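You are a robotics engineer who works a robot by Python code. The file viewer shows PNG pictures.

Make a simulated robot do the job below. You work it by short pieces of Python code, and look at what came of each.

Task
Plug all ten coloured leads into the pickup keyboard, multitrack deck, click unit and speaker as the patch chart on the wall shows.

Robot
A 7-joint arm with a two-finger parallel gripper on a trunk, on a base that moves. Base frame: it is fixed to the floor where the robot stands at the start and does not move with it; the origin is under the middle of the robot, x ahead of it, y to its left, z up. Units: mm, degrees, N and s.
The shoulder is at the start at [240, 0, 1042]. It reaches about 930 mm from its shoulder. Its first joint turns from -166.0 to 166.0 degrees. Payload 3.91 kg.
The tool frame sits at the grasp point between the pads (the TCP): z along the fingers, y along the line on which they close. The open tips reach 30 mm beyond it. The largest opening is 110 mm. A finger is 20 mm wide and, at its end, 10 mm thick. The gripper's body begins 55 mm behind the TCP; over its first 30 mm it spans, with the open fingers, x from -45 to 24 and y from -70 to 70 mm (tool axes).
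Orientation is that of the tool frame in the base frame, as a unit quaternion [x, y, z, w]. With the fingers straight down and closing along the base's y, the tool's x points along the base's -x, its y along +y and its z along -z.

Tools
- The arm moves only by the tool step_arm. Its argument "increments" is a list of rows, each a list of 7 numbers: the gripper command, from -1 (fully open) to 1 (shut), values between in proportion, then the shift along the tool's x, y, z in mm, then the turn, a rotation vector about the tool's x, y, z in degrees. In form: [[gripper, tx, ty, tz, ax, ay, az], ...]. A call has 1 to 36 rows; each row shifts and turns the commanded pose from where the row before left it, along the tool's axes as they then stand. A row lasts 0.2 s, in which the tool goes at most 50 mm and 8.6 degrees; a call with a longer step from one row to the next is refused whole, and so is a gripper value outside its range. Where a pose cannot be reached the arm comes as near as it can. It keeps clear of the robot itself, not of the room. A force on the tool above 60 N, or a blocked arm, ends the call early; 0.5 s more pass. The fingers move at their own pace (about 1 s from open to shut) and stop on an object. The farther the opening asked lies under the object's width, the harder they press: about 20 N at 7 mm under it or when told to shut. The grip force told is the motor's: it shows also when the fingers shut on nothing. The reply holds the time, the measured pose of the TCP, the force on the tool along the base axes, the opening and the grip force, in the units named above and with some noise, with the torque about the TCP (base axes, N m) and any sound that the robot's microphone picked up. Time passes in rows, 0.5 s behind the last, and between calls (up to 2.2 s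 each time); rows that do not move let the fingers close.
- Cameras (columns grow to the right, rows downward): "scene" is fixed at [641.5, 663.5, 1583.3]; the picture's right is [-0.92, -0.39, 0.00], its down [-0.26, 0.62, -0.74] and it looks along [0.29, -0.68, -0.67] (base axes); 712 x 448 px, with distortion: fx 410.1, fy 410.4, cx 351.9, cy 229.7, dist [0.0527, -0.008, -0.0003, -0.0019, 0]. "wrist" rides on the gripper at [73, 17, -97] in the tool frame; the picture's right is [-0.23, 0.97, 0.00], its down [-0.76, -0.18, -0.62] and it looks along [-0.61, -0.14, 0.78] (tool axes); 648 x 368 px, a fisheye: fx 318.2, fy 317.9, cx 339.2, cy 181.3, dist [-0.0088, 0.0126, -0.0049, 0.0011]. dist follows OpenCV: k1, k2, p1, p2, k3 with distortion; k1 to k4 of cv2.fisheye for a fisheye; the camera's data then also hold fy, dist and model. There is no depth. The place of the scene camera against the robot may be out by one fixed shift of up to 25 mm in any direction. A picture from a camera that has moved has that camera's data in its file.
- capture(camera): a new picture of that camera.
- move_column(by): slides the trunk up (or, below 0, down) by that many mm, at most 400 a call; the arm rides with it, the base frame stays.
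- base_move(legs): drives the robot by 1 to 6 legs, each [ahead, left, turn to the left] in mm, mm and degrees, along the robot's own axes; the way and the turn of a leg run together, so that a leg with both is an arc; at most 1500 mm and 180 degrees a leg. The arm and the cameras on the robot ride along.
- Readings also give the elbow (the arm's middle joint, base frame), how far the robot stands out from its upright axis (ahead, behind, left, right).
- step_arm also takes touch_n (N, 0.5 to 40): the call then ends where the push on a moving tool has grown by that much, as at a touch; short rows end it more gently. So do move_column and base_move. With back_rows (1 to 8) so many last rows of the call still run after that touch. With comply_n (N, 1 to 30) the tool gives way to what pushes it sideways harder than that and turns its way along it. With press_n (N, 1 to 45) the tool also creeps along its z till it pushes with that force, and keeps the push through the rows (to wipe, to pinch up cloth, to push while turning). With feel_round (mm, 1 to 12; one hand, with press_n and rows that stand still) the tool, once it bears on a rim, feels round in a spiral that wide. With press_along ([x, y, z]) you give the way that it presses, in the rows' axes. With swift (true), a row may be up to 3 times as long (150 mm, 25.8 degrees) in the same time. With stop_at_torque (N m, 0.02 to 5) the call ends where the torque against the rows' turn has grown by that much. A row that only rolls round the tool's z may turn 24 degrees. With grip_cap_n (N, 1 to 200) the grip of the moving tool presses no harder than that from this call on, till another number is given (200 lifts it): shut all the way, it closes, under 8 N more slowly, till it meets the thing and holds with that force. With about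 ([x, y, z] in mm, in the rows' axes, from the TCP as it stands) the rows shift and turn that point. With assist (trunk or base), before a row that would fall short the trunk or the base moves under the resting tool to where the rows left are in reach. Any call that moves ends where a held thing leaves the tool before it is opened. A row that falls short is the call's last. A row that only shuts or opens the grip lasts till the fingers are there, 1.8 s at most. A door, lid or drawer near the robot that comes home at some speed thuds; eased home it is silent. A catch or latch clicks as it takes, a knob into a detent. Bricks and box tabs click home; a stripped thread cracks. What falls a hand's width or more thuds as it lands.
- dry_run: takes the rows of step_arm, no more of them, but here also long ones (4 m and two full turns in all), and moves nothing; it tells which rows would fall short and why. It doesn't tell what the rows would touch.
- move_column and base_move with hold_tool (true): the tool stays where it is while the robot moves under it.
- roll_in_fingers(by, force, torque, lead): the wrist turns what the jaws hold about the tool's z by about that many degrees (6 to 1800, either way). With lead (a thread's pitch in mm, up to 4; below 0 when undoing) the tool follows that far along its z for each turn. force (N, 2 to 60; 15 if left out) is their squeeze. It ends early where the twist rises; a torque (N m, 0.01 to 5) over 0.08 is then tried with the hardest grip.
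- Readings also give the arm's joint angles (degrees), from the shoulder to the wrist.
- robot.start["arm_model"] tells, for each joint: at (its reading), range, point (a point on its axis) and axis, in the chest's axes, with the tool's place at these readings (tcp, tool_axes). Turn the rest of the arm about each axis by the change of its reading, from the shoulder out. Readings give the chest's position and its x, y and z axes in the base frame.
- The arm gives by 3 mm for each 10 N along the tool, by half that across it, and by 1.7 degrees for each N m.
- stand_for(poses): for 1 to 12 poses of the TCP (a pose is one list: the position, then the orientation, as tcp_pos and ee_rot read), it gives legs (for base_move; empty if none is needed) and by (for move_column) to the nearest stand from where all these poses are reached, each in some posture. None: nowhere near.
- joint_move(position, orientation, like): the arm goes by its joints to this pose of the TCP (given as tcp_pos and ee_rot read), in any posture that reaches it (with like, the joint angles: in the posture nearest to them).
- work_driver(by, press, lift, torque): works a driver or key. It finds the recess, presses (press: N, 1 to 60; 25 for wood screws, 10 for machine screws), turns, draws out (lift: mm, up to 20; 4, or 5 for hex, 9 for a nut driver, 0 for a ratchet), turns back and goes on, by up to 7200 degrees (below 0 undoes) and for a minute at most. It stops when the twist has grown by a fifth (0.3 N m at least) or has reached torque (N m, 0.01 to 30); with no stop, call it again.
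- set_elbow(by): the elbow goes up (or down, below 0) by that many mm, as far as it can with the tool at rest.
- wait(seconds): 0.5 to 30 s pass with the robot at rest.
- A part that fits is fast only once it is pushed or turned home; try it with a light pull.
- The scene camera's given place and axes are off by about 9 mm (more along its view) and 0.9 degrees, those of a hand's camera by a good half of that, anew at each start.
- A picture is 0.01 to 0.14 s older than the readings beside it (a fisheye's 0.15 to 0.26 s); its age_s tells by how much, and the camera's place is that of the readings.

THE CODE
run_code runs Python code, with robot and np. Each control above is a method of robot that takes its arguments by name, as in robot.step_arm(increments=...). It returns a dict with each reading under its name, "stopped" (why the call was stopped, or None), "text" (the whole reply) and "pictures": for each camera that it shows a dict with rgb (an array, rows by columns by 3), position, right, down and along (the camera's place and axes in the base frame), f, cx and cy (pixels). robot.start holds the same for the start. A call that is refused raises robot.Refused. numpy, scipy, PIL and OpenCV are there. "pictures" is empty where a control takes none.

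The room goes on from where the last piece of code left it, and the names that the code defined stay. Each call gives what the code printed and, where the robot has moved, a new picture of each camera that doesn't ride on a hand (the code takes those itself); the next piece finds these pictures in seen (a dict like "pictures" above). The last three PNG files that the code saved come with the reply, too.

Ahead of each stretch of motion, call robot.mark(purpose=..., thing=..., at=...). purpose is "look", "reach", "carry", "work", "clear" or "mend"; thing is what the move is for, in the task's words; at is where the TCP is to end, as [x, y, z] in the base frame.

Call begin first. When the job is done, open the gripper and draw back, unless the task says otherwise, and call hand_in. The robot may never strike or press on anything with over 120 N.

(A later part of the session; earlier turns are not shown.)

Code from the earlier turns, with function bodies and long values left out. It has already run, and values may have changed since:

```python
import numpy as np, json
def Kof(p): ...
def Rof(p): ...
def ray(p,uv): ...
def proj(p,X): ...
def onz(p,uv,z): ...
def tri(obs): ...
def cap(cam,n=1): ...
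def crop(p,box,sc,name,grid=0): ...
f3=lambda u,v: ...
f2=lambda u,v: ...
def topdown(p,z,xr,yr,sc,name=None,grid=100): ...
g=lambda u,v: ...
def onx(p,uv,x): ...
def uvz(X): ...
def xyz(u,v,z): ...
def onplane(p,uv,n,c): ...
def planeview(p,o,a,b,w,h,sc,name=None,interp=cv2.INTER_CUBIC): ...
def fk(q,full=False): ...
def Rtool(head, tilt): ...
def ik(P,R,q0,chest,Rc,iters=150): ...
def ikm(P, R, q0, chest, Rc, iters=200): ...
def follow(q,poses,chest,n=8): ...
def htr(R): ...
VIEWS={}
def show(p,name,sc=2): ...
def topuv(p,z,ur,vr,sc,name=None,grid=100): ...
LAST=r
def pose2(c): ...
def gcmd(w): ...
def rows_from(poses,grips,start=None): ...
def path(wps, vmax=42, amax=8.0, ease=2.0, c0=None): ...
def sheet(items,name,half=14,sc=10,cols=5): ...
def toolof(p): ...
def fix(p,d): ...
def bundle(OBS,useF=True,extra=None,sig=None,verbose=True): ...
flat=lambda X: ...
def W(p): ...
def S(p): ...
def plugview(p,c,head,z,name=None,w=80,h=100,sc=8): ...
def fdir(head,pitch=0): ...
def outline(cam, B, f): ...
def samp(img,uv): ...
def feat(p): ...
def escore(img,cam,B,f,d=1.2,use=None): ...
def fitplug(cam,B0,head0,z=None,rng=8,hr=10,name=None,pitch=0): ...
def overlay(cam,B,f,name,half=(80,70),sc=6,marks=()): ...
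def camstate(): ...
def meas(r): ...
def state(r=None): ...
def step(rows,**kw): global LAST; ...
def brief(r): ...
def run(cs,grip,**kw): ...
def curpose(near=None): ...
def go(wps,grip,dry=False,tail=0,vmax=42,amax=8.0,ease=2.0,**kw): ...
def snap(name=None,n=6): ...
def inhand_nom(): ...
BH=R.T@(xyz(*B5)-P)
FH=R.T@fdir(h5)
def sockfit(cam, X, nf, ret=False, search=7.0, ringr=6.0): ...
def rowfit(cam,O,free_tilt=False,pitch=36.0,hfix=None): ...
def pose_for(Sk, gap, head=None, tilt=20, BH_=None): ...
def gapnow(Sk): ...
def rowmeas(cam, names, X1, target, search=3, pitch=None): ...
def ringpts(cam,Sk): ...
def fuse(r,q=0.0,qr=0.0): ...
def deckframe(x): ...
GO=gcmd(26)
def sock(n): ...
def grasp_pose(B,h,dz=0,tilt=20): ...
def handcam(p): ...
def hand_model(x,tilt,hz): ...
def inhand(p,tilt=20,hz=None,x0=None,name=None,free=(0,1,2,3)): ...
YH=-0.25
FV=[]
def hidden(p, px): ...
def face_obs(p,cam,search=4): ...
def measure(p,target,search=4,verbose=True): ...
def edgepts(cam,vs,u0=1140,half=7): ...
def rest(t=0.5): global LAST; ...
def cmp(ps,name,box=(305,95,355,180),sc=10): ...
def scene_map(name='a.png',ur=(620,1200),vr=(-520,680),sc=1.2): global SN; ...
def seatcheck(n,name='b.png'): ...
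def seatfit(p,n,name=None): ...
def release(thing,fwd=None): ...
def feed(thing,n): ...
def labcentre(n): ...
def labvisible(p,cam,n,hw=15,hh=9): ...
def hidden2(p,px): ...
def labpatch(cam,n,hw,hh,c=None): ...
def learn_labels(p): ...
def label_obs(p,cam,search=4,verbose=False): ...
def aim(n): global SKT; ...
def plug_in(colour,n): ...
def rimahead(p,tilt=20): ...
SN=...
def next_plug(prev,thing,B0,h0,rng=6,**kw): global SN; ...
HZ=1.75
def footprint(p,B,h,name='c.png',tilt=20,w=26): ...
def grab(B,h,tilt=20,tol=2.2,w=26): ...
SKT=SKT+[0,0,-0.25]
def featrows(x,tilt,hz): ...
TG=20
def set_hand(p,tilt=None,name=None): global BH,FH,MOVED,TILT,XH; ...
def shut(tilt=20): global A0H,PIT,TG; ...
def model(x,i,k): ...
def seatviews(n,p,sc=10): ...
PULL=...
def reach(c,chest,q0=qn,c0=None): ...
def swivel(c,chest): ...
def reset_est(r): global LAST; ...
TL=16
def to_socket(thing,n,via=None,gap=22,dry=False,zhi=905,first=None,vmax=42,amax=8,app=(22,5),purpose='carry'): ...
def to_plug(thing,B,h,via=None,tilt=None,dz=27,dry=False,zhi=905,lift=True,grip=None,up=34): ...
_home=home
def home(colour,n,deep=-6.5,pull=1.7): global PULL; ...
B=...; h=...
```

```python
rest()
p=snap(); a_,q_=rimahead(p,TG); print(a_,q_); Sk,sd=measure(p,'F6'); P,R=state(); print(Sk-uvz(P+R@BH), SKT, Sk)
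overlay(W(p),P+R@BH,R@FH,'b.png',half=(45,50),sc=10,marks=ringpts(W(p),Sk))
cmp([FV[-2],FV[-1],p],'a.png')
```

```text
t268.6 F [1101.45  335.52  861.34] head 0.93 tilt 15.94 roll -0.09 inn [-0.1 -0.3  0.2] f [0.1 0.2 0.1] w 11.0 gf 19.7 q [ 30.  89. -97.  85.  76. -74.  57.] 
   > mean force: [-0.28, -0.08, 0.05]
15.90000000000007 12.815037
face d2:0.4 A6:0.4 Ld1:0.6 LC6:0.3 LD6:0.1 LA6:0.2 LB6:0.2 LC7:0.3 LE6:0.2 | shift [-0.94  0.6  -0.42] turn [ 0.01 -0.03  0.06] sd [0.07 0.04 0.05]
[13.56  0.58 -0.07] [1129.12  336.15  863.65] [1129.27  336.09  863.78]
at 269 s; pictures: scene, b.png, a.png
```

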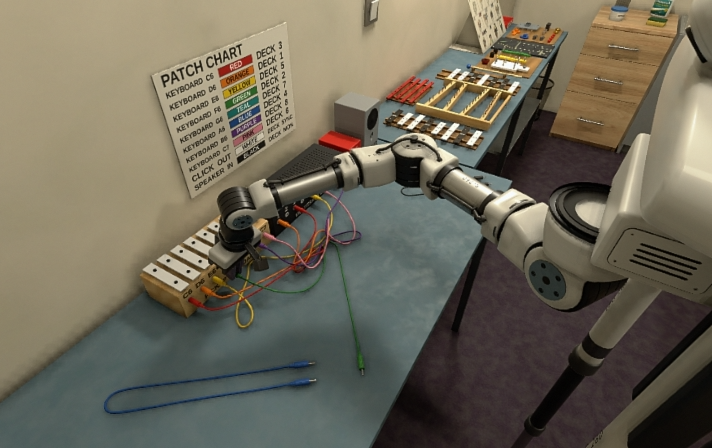

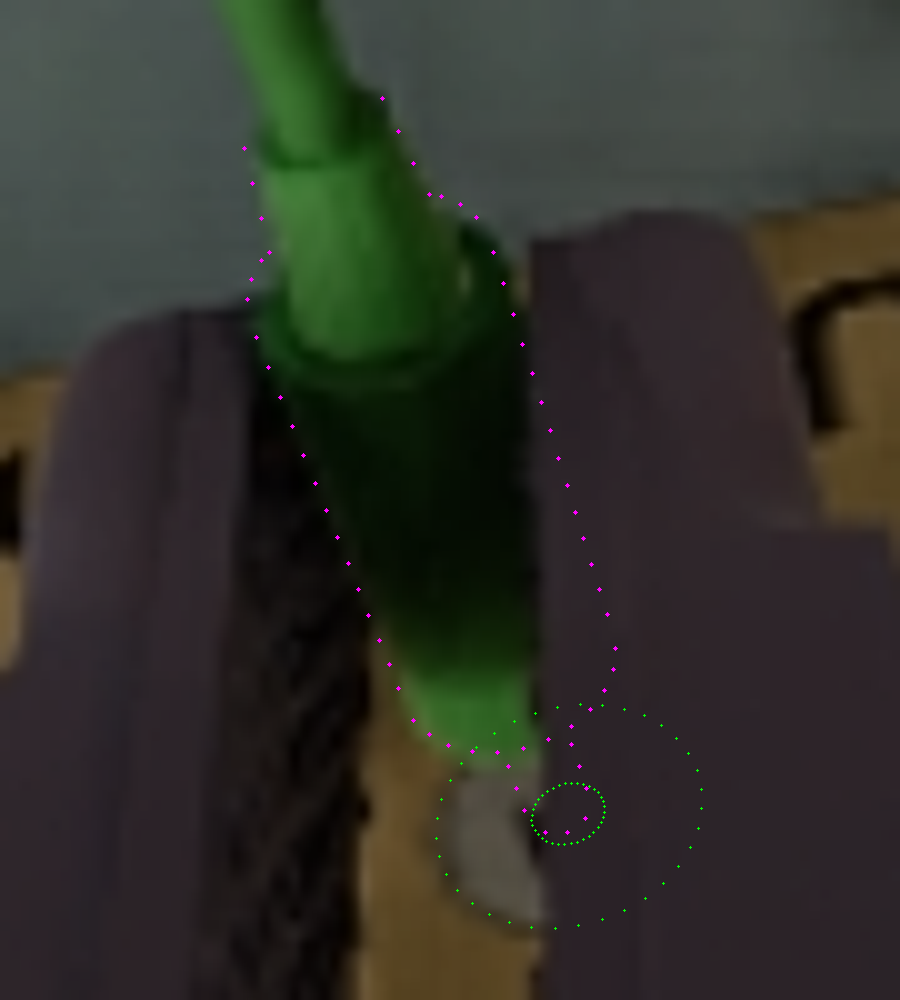

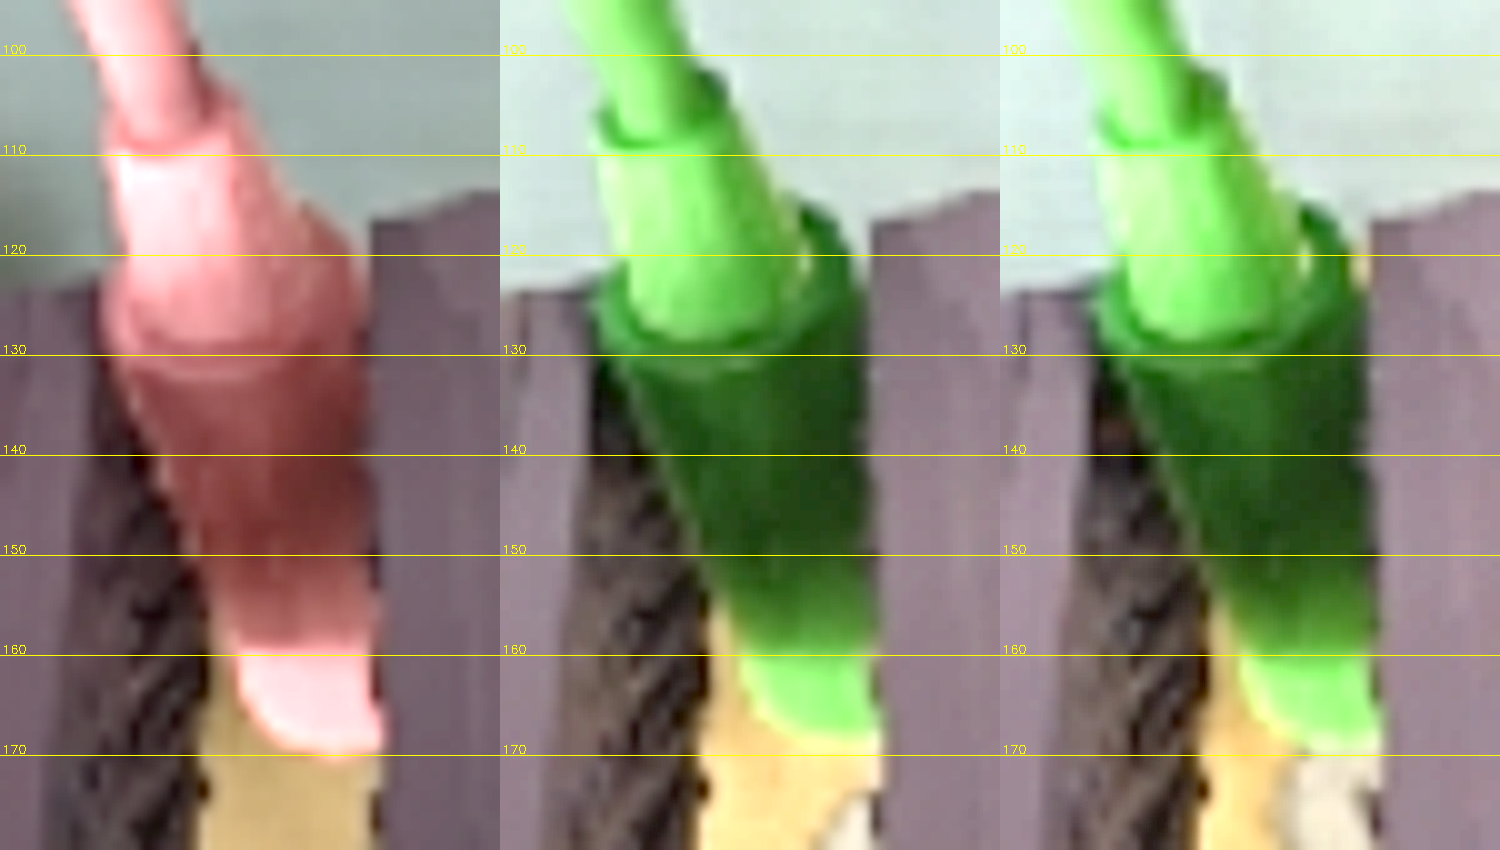

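```python
p=snap(); show(p,'a.png')
print(rimahead(p,16))
A0H=15.7; set_hand(p)
Sk,sd=measure(p,'F6'); P,R=state(); print(Sk, Sk-uvz(P+R@BH), LAST['wrist_force'])
overlay(W(p),P+R@BH,R@FH,'b.png',half=(55,55),sc=8,marks=ringpts(W(p),Sk))
cmp([FV[-3],FV[-2],FV[-1],p],'c.png')
```

```text
(np.float64(15.850000000000069), np.float32(12.828786))
rim 15.85 (q 13), at grasp 15.70
face d2:0.4 A6:0.4 Ld1:0.6 LC6:0.3 LD6:0.1 LA6:0.2 LB6:0.2 LC7:0.3 LE6:0.2 | shift [-0.94  0.6  -0.42] turn [ 0.01 -0.03  0.06] sd [0.07 0.04 0.05]
[1129.26  336.09  863.78] [12.34  0.56 -0.01] [0.1, 0.2, 0.1]
at 269 s; pictures: a.png, b.png, c.png
```

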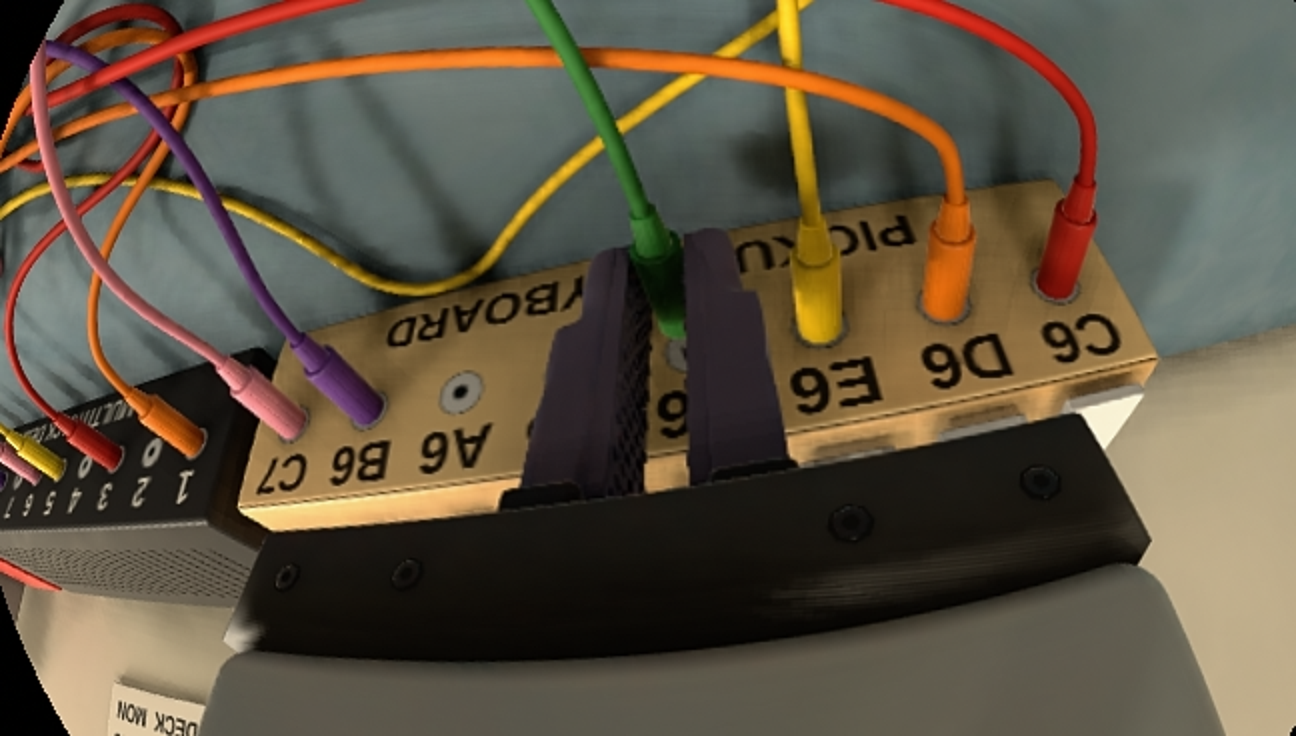

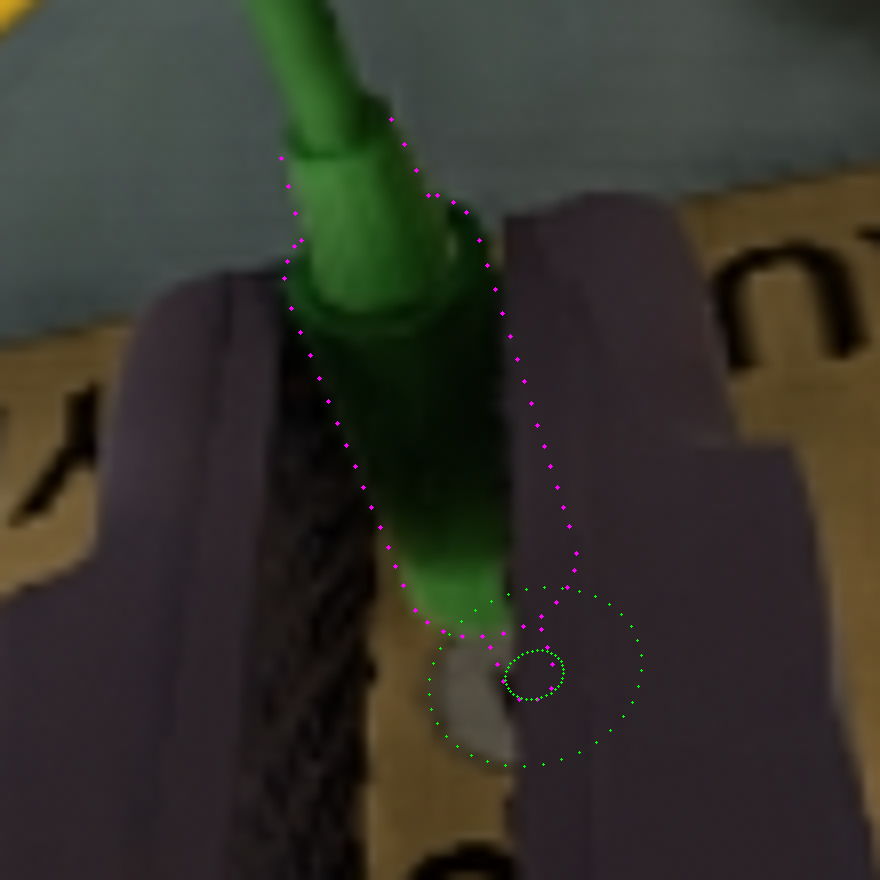

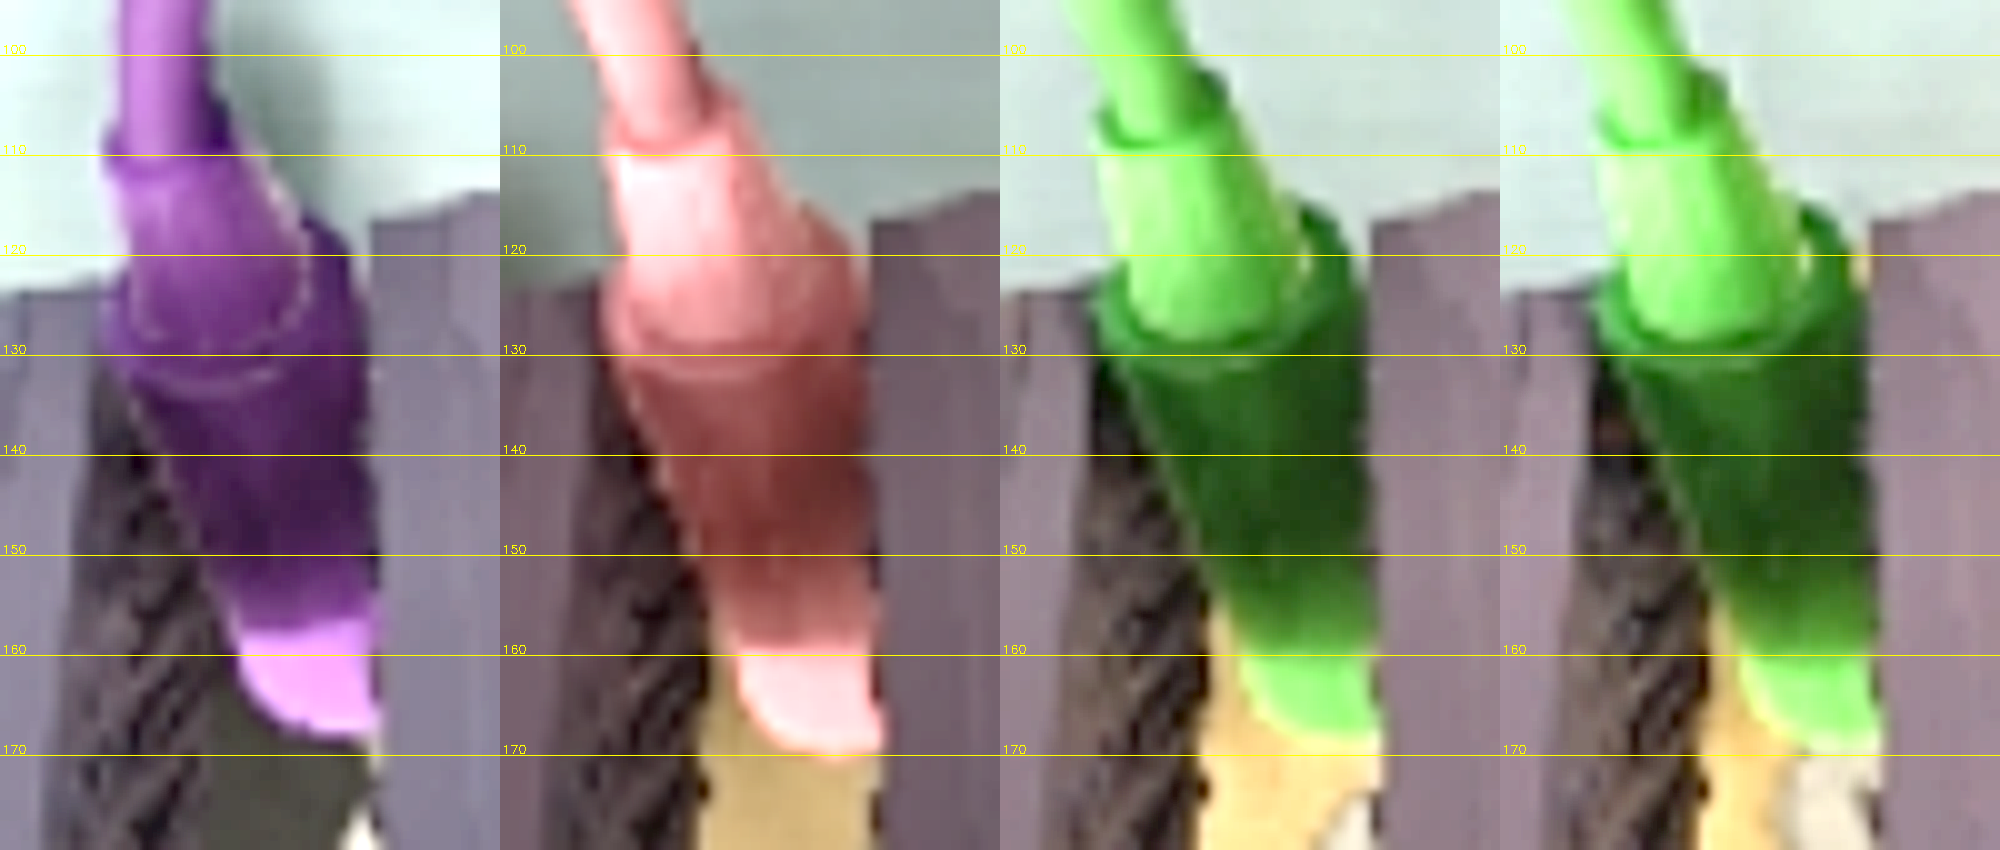

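```python
SKT=Sk+[0,0,0.15]
robot.mark(purpose='work',thing='green lead into F6',at=list(pose2(pose_for(SKT,0,tilt=TILT))[0]))
g0=gapnow(SKT); print(g0)
r=run([pose_for(SKT,gp,tilt=TILT) for gp in (g0+0.2,11.3,10,8.8)],1,touch_n=6.0)
f=uvz(np.array(r['wrist_force'])); print('gap',gapnow(SKT),f)
if (not r['stopped'] or gapnow(SKT)<10.5) and f[0]>-6:
    print(home('green','F6'))
else:
    p=snap(); show(p,'a.png'); Sk,sd=measure(p,'F6'); P,R=state(); print(Sk, Sk-uvz(P+R@BH))
    overlay(W(p),P+R@BH,R@FH,'b.png',half=(55,55),sc=8,marks=ringpts(W(p),Sk))
```

```text
12.344062322109568
t269.7 F [1105.27  335.99  861.52] head 1.00 tilt 16.00 roll -0.01 inn [1.7 0.6 0.5] f [-4.2 -1.4  2.8] w 10.9 gf 19.6 q [ 30.  89. -97.  84.  76. -74.  56.] 
gap 8.515781241420507 [-4.23 -1.44  2.8 ]
t272.7 F [1111.96  336.08  861.45] head 1.00 tilt 16.01 roll -0.00 inn [-0.9  0.3 -0.1] f [ 4.6 -1.3  1. ] w 10.9 gf 20.5 q [ 29.  88. -96.  82.  76. -74.  55.] 
   > mean force: [4.01, -2.39, 0.93]
   > heard: snap
socket - barrel front [ 0.03  0.04 -0.51] sd [0.07 0.04 0.05]
pull 4.3
True
at 273 s; pictures: scene, b.png
```

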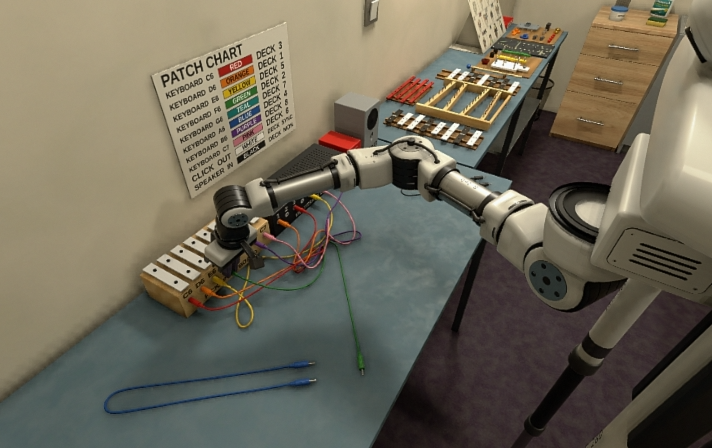

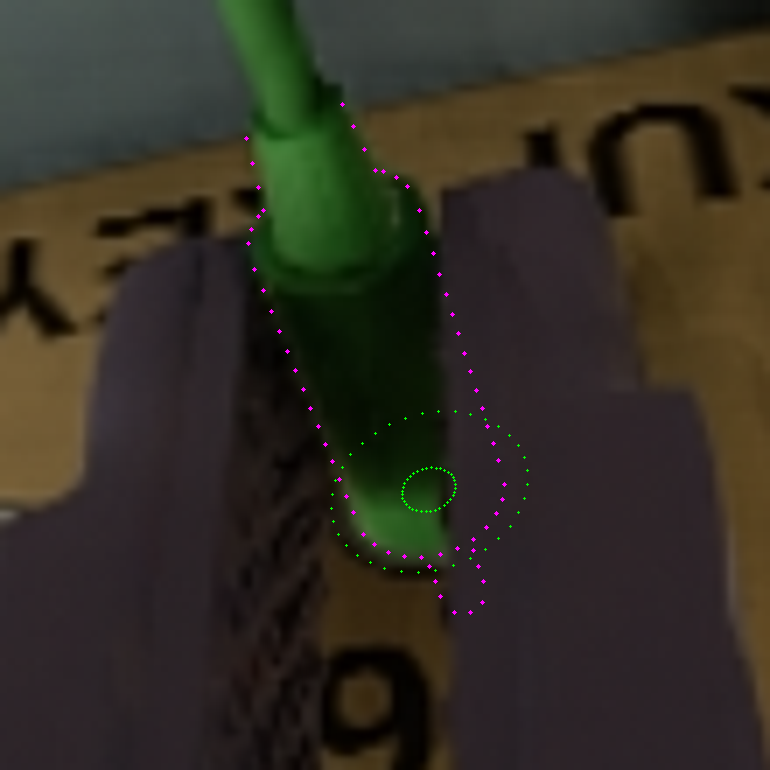

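```python
scene_map('a.png')
B,h=fitplug(SN,(733,362),128,rng=8,name='b.png')
to_plug('green lead',B,h,via=[(1000,340,925,32),(840,345,900,100)],dry=True)
```

```text
plug front [734.35 362.28 826.6 ] head 130.5 score 6.27
20 rows; dry: every row is in reach
at 273 s; pictures: scene, a.png, b.png
```

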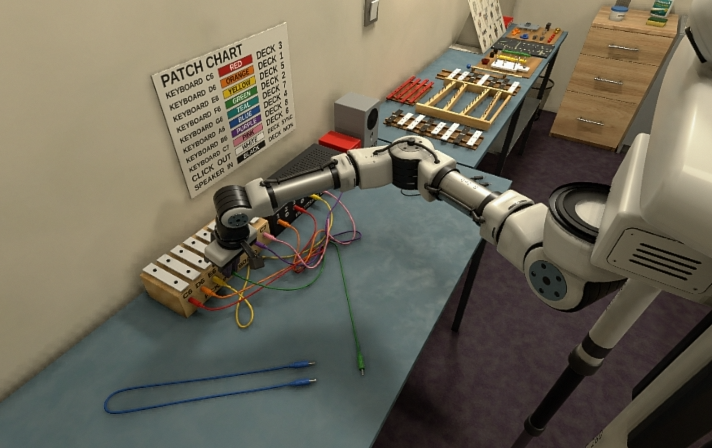

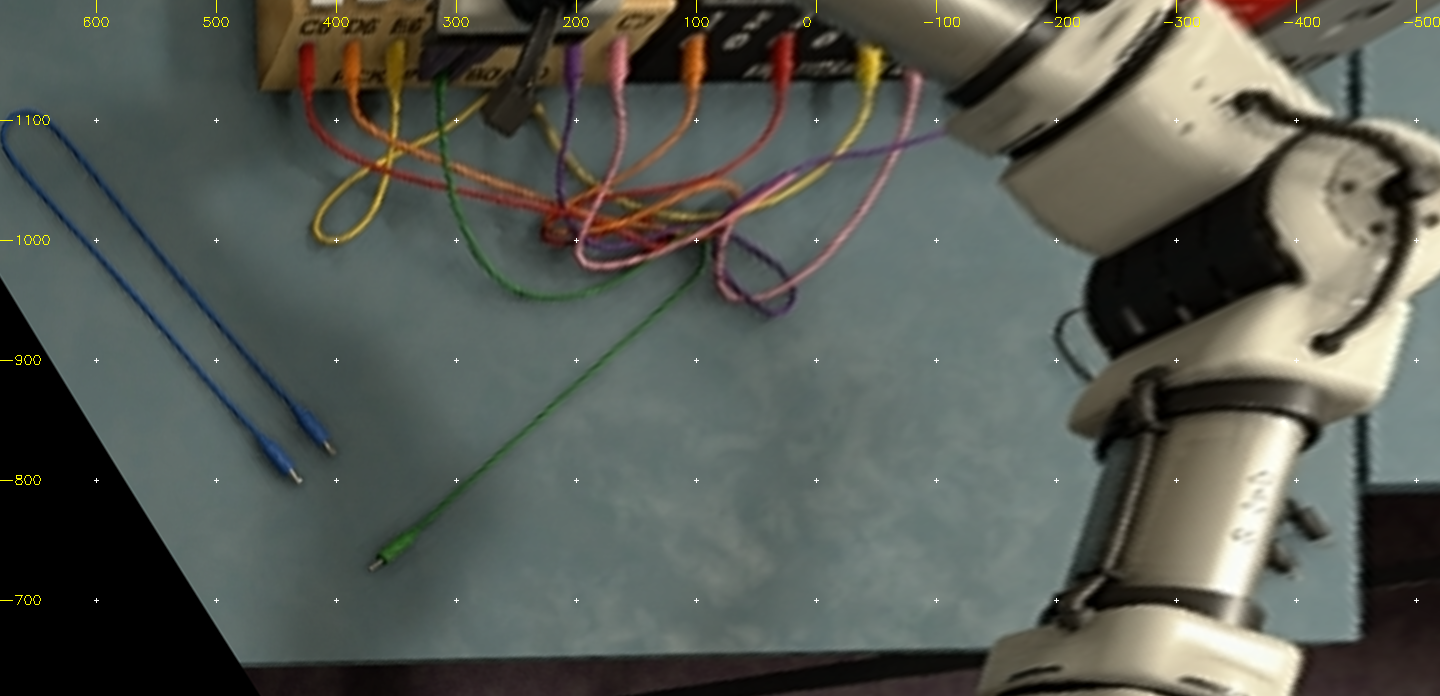

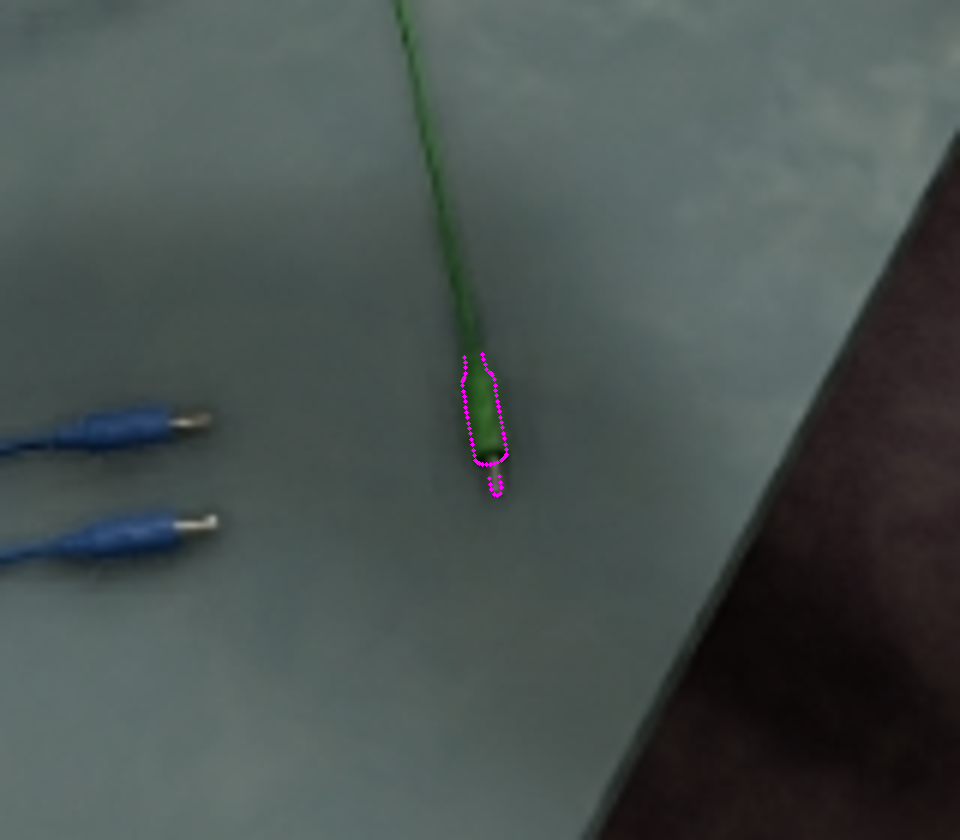

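```python
release('green lead')
B,h=to_plug('green lead',B,h,via=[(1000,340,925,32),(840,345,900,100)])
```

```text
t273.6 F [1113.32  336.2   861.36] head 0.98 tilt 16.10 roll -0.00 inn [-1.5  0.4 -0.5] f [-0.4 -0.1 -0.6] w 25.8 gf 0.1 q [ 29.  88. -96.  83.  76. -74.  55.] 
20 rows; dry: every row is in reach
t278.3 F [745.63 350.03 849.51] head 130.64 tilt 15.96 roll -0.18 inn [ 1.7 -0.8 -0.6] f [-0.3 -0.8  0.1] w 25.8 gf 0.0 q [  54.   84. -100.  137.   90.  -76.  -48.] 
   > mean force: [-0.05, 0.07, 0.05]
plug front [735.75 363.48 826.6 ] head 129.5 score 5.93
at 278 s; pictures: scene, a.png, b.png, c.png
```

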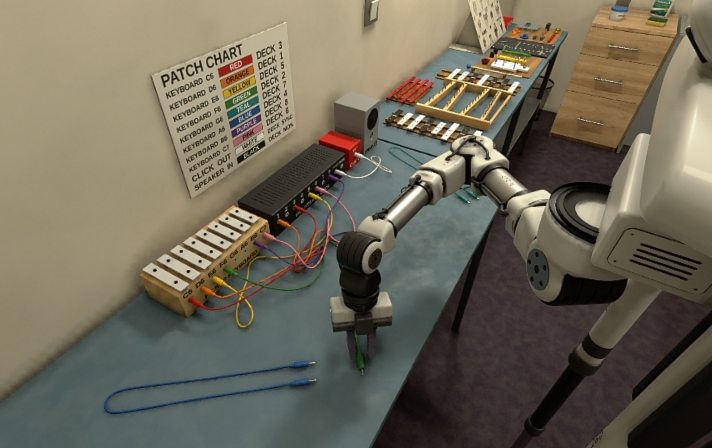

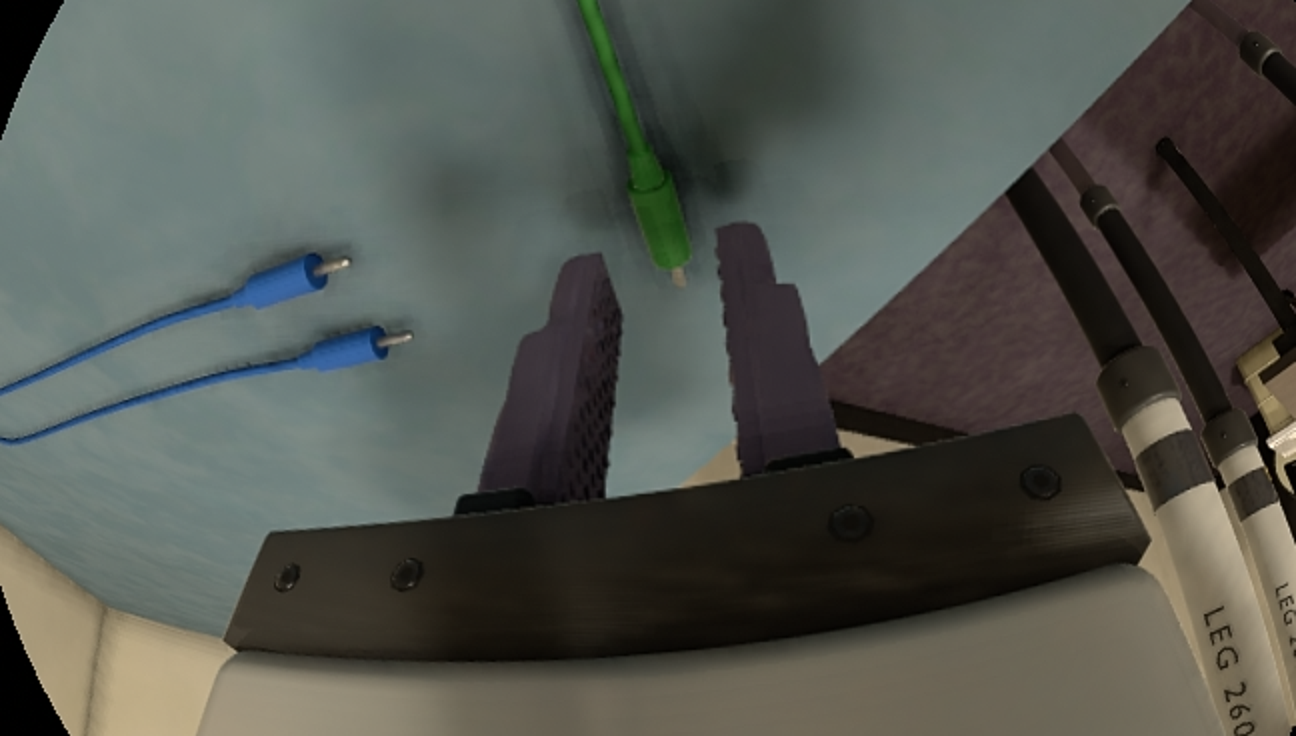

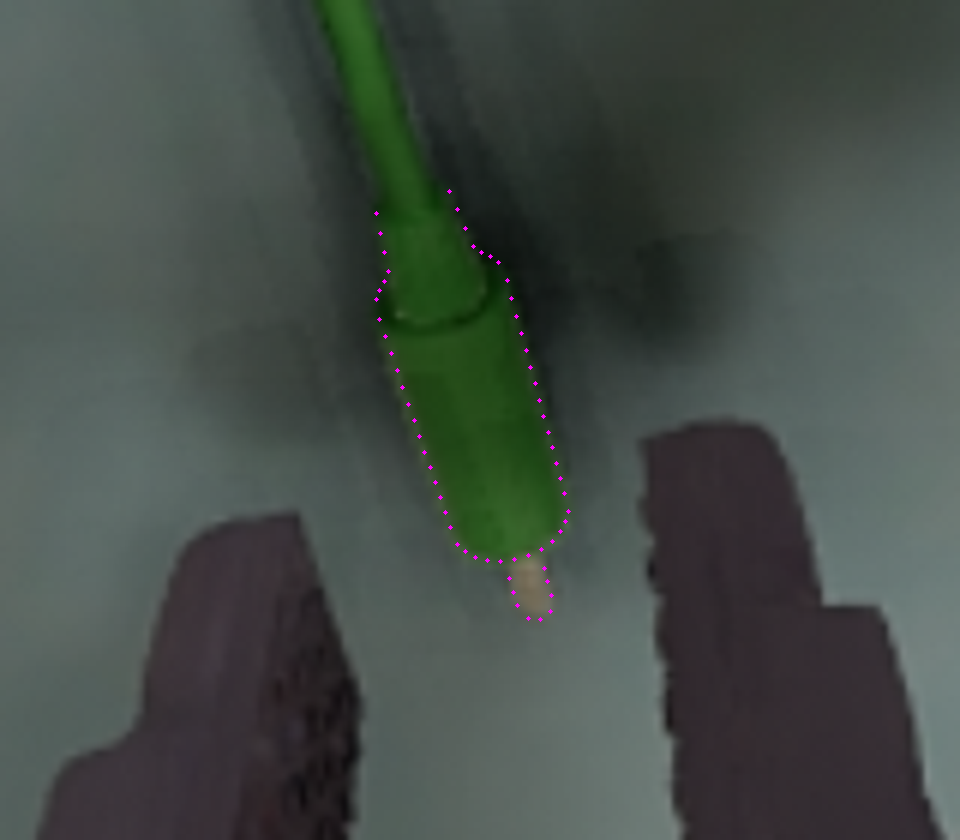

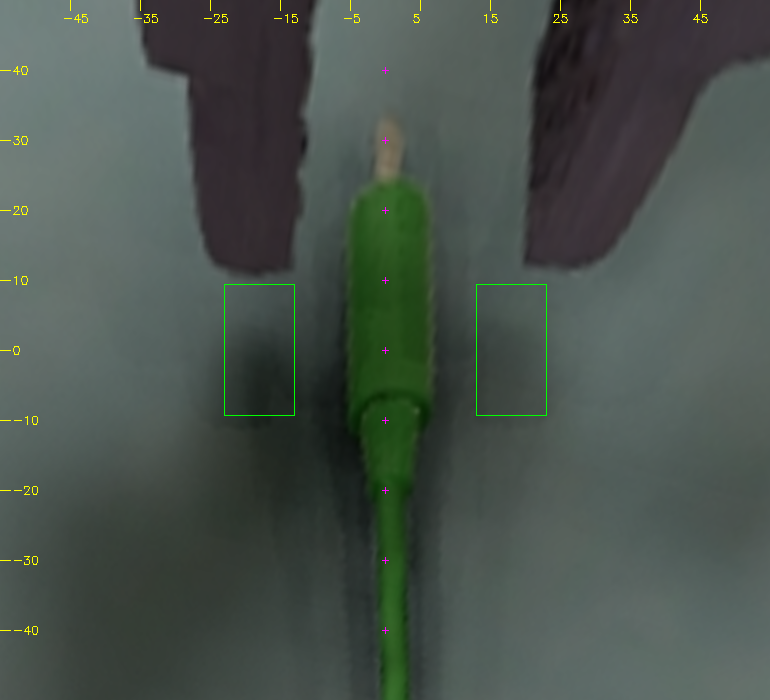

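```python
ok=grab(B,h,tilt=TL); print(ok,A0H)
cmp([FV[-2],FV[-1],VIEWS['held']],'b.png')
```

```text
t280.9 F [745.24 351.91 822.07] head 129.65 tilt 16.01 roll 0.14 inn [-0.4  0.6  0. ] f [ 0.6 -0.  -0.5] w 25.8 gf 0.1 q [  53.   82. -104.  135.   86.  -75.  -48.] STOP
   > stopped in row 10: the force on the tool changed by as much as was asked; the commanded pose now lies on the row's line, as far along as the tool got
t281.8 F [745.14 351.99 822.02] head 129.69 tilt 16.02 roll 0.20 inn [-0.2  0.3 -0.1] f [ 0.3 -0.8 -0.1] w 10.4 gf 19.5 q [  53.   82. -104.  135.   86.  -75.  -48.] 
   > mean force: [-0.15, -0.18, 0.01]
rim 14.50 (q 10), at grasp 14.50
True 14.50000000000005
at 282 s; pictures: scene, c.png, b.png
```

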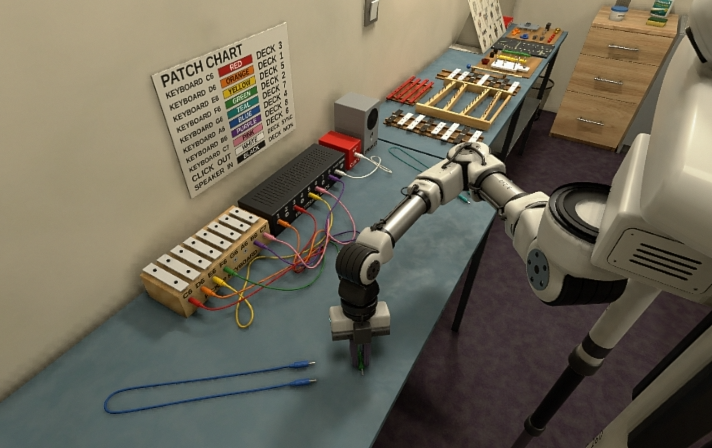

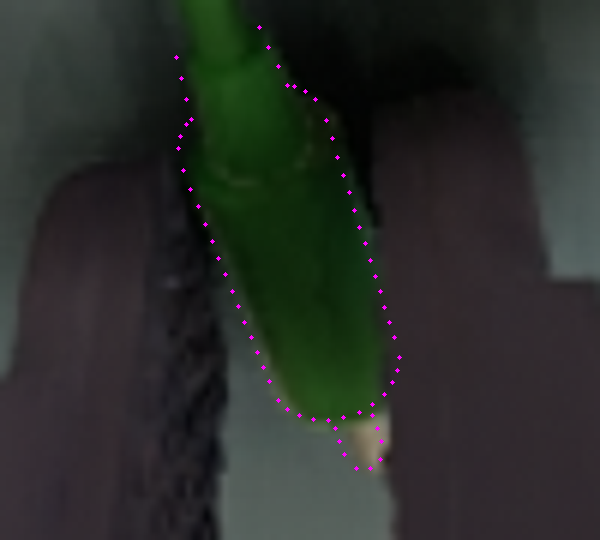

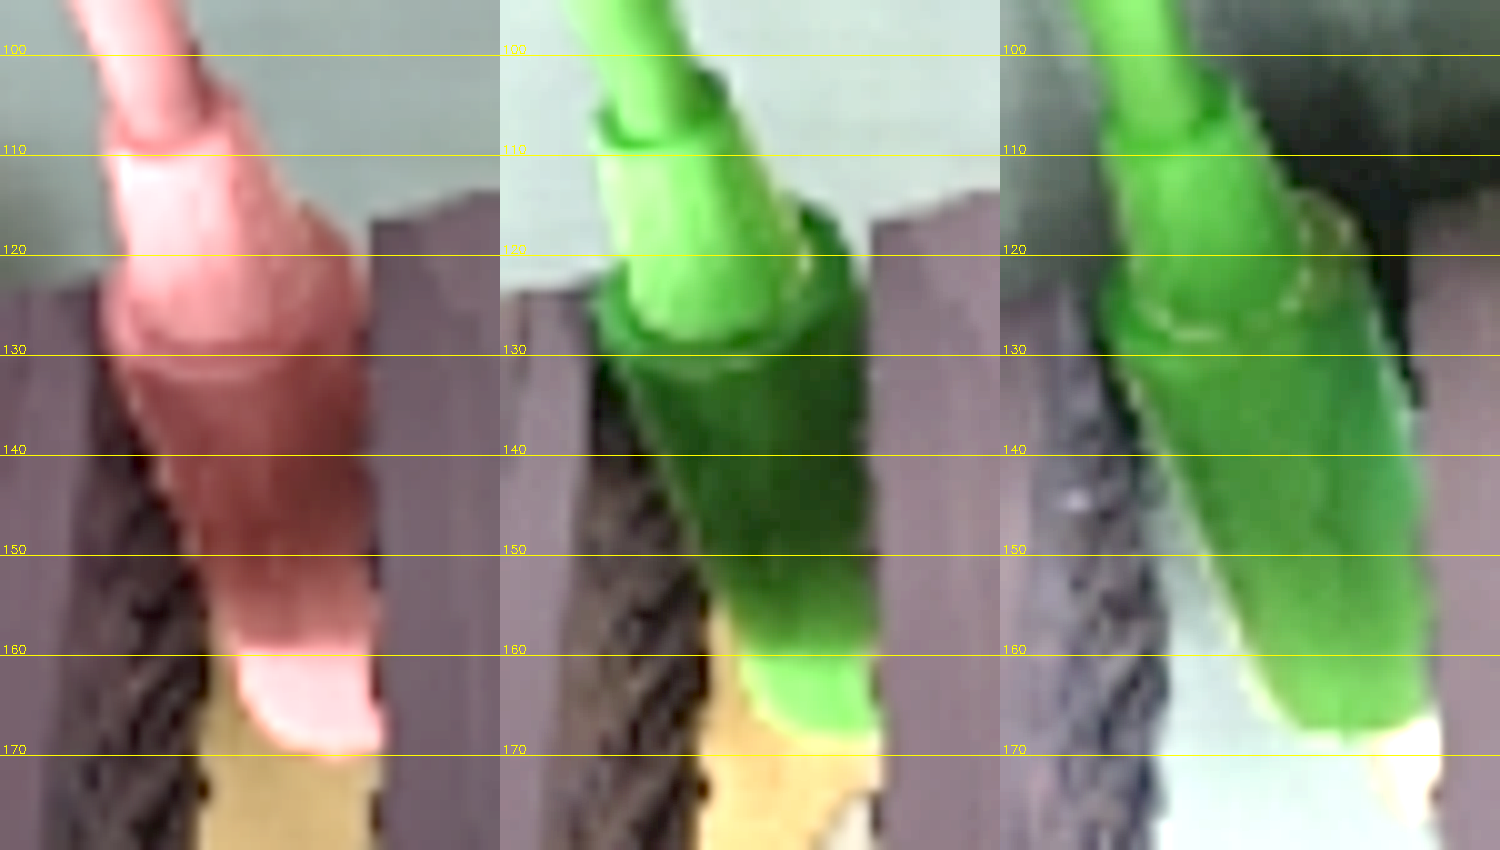

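```python
p=snap('held'); print(rimahead(p,16))
cmp([FV[-2],FV[-1],p],'b.png')
```

```text
(np.float64(14.50000000000005), np.float32(9.848267))
at 282 s; pictures: b.png
```

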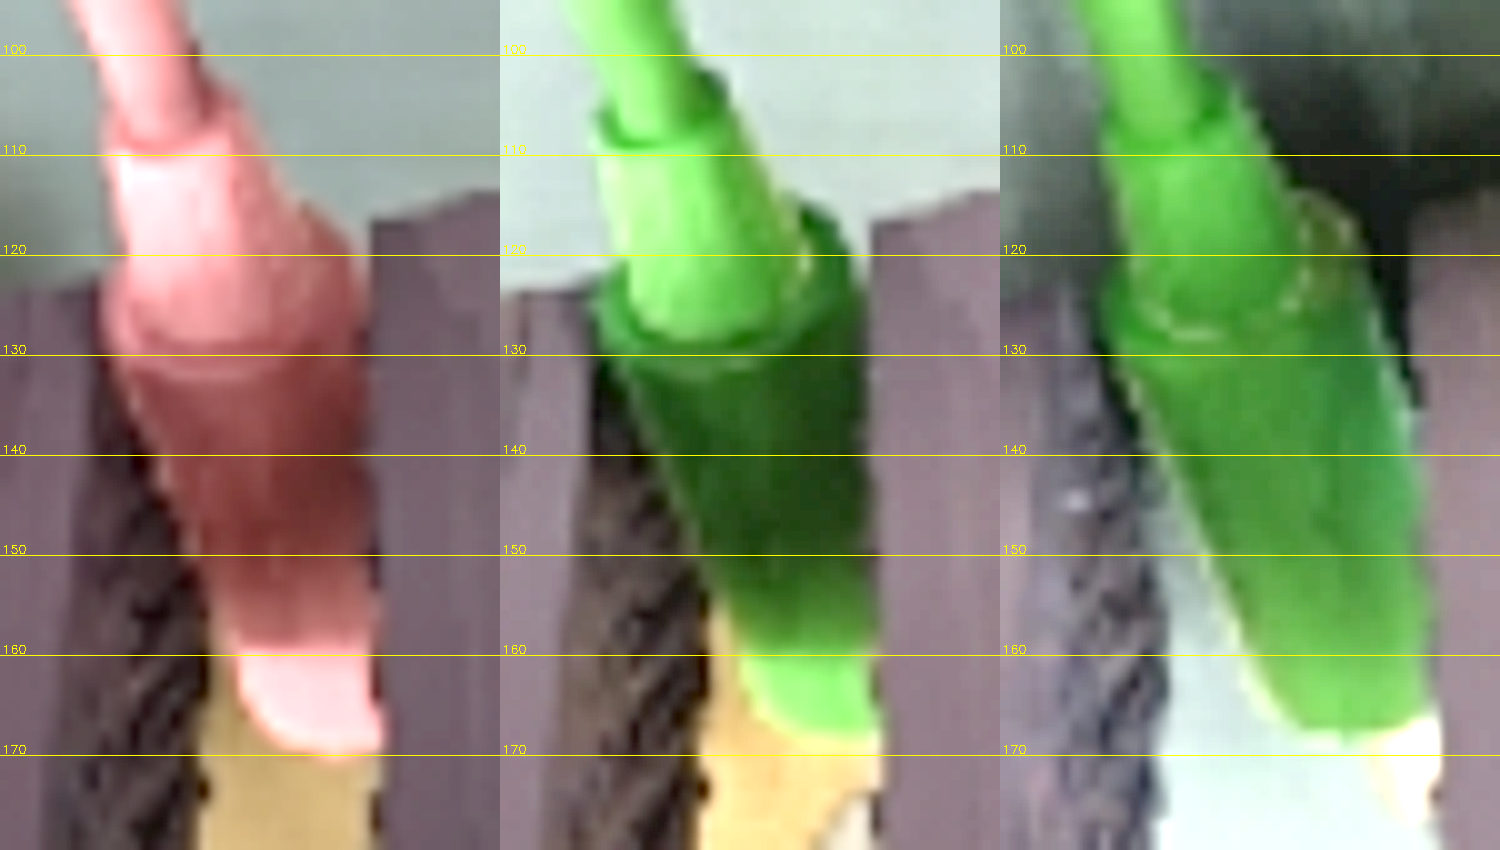

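```python
A0H=15.6; XH=np.array([A0H-0.3,YH,0,0]); hz=HZ-10*(np.sin(np.radians(TG))-np.sin(np.radians(20))); BH,FH=hand_model(XH,TG,hz); TILT=TG
ok=to_socket('green lead','d2',via=[(820,320,905,88),(950,215,935,35),(1035,125,922,9)],vmax=30,amax=7,app=(14,10)); print(ok)
```

```text
24 rows; dry: every row is in reach
t287.7 F [1097.26   99.22  861.49] head 0.77 tilt 16.02 roll -0.01 inn [ 0.3 -1.1 -0.4] f [ 0.4 -0.4  0.2] w 10.3 gf 20.2 q [ 55.  86. -94.  87.  78. -72.  33.] 
   > mean force: [0.15, 0.0, -0.32]
rim 15.90 (q 45), at grasp 15.60
face d4:0.4 d7:1.1 G6:0.3 A6:0.2 Ld1:0.2 Ld4:0.5 Ld7:0.5 Ld8:0.4 Ld5:0.4 Ld6:0.5 LA6:0.2 LB6:0.2 LC7:0.2 | shift [ 0.1   1.03 -0.81] turn [ 0.05 -0.02  0.05] sd [0.04 0.04 0.03]
d2 - tip [ 7.69  2.17 -0.63]
True
at 288 s; pictures: scene, a.png, b.png
```

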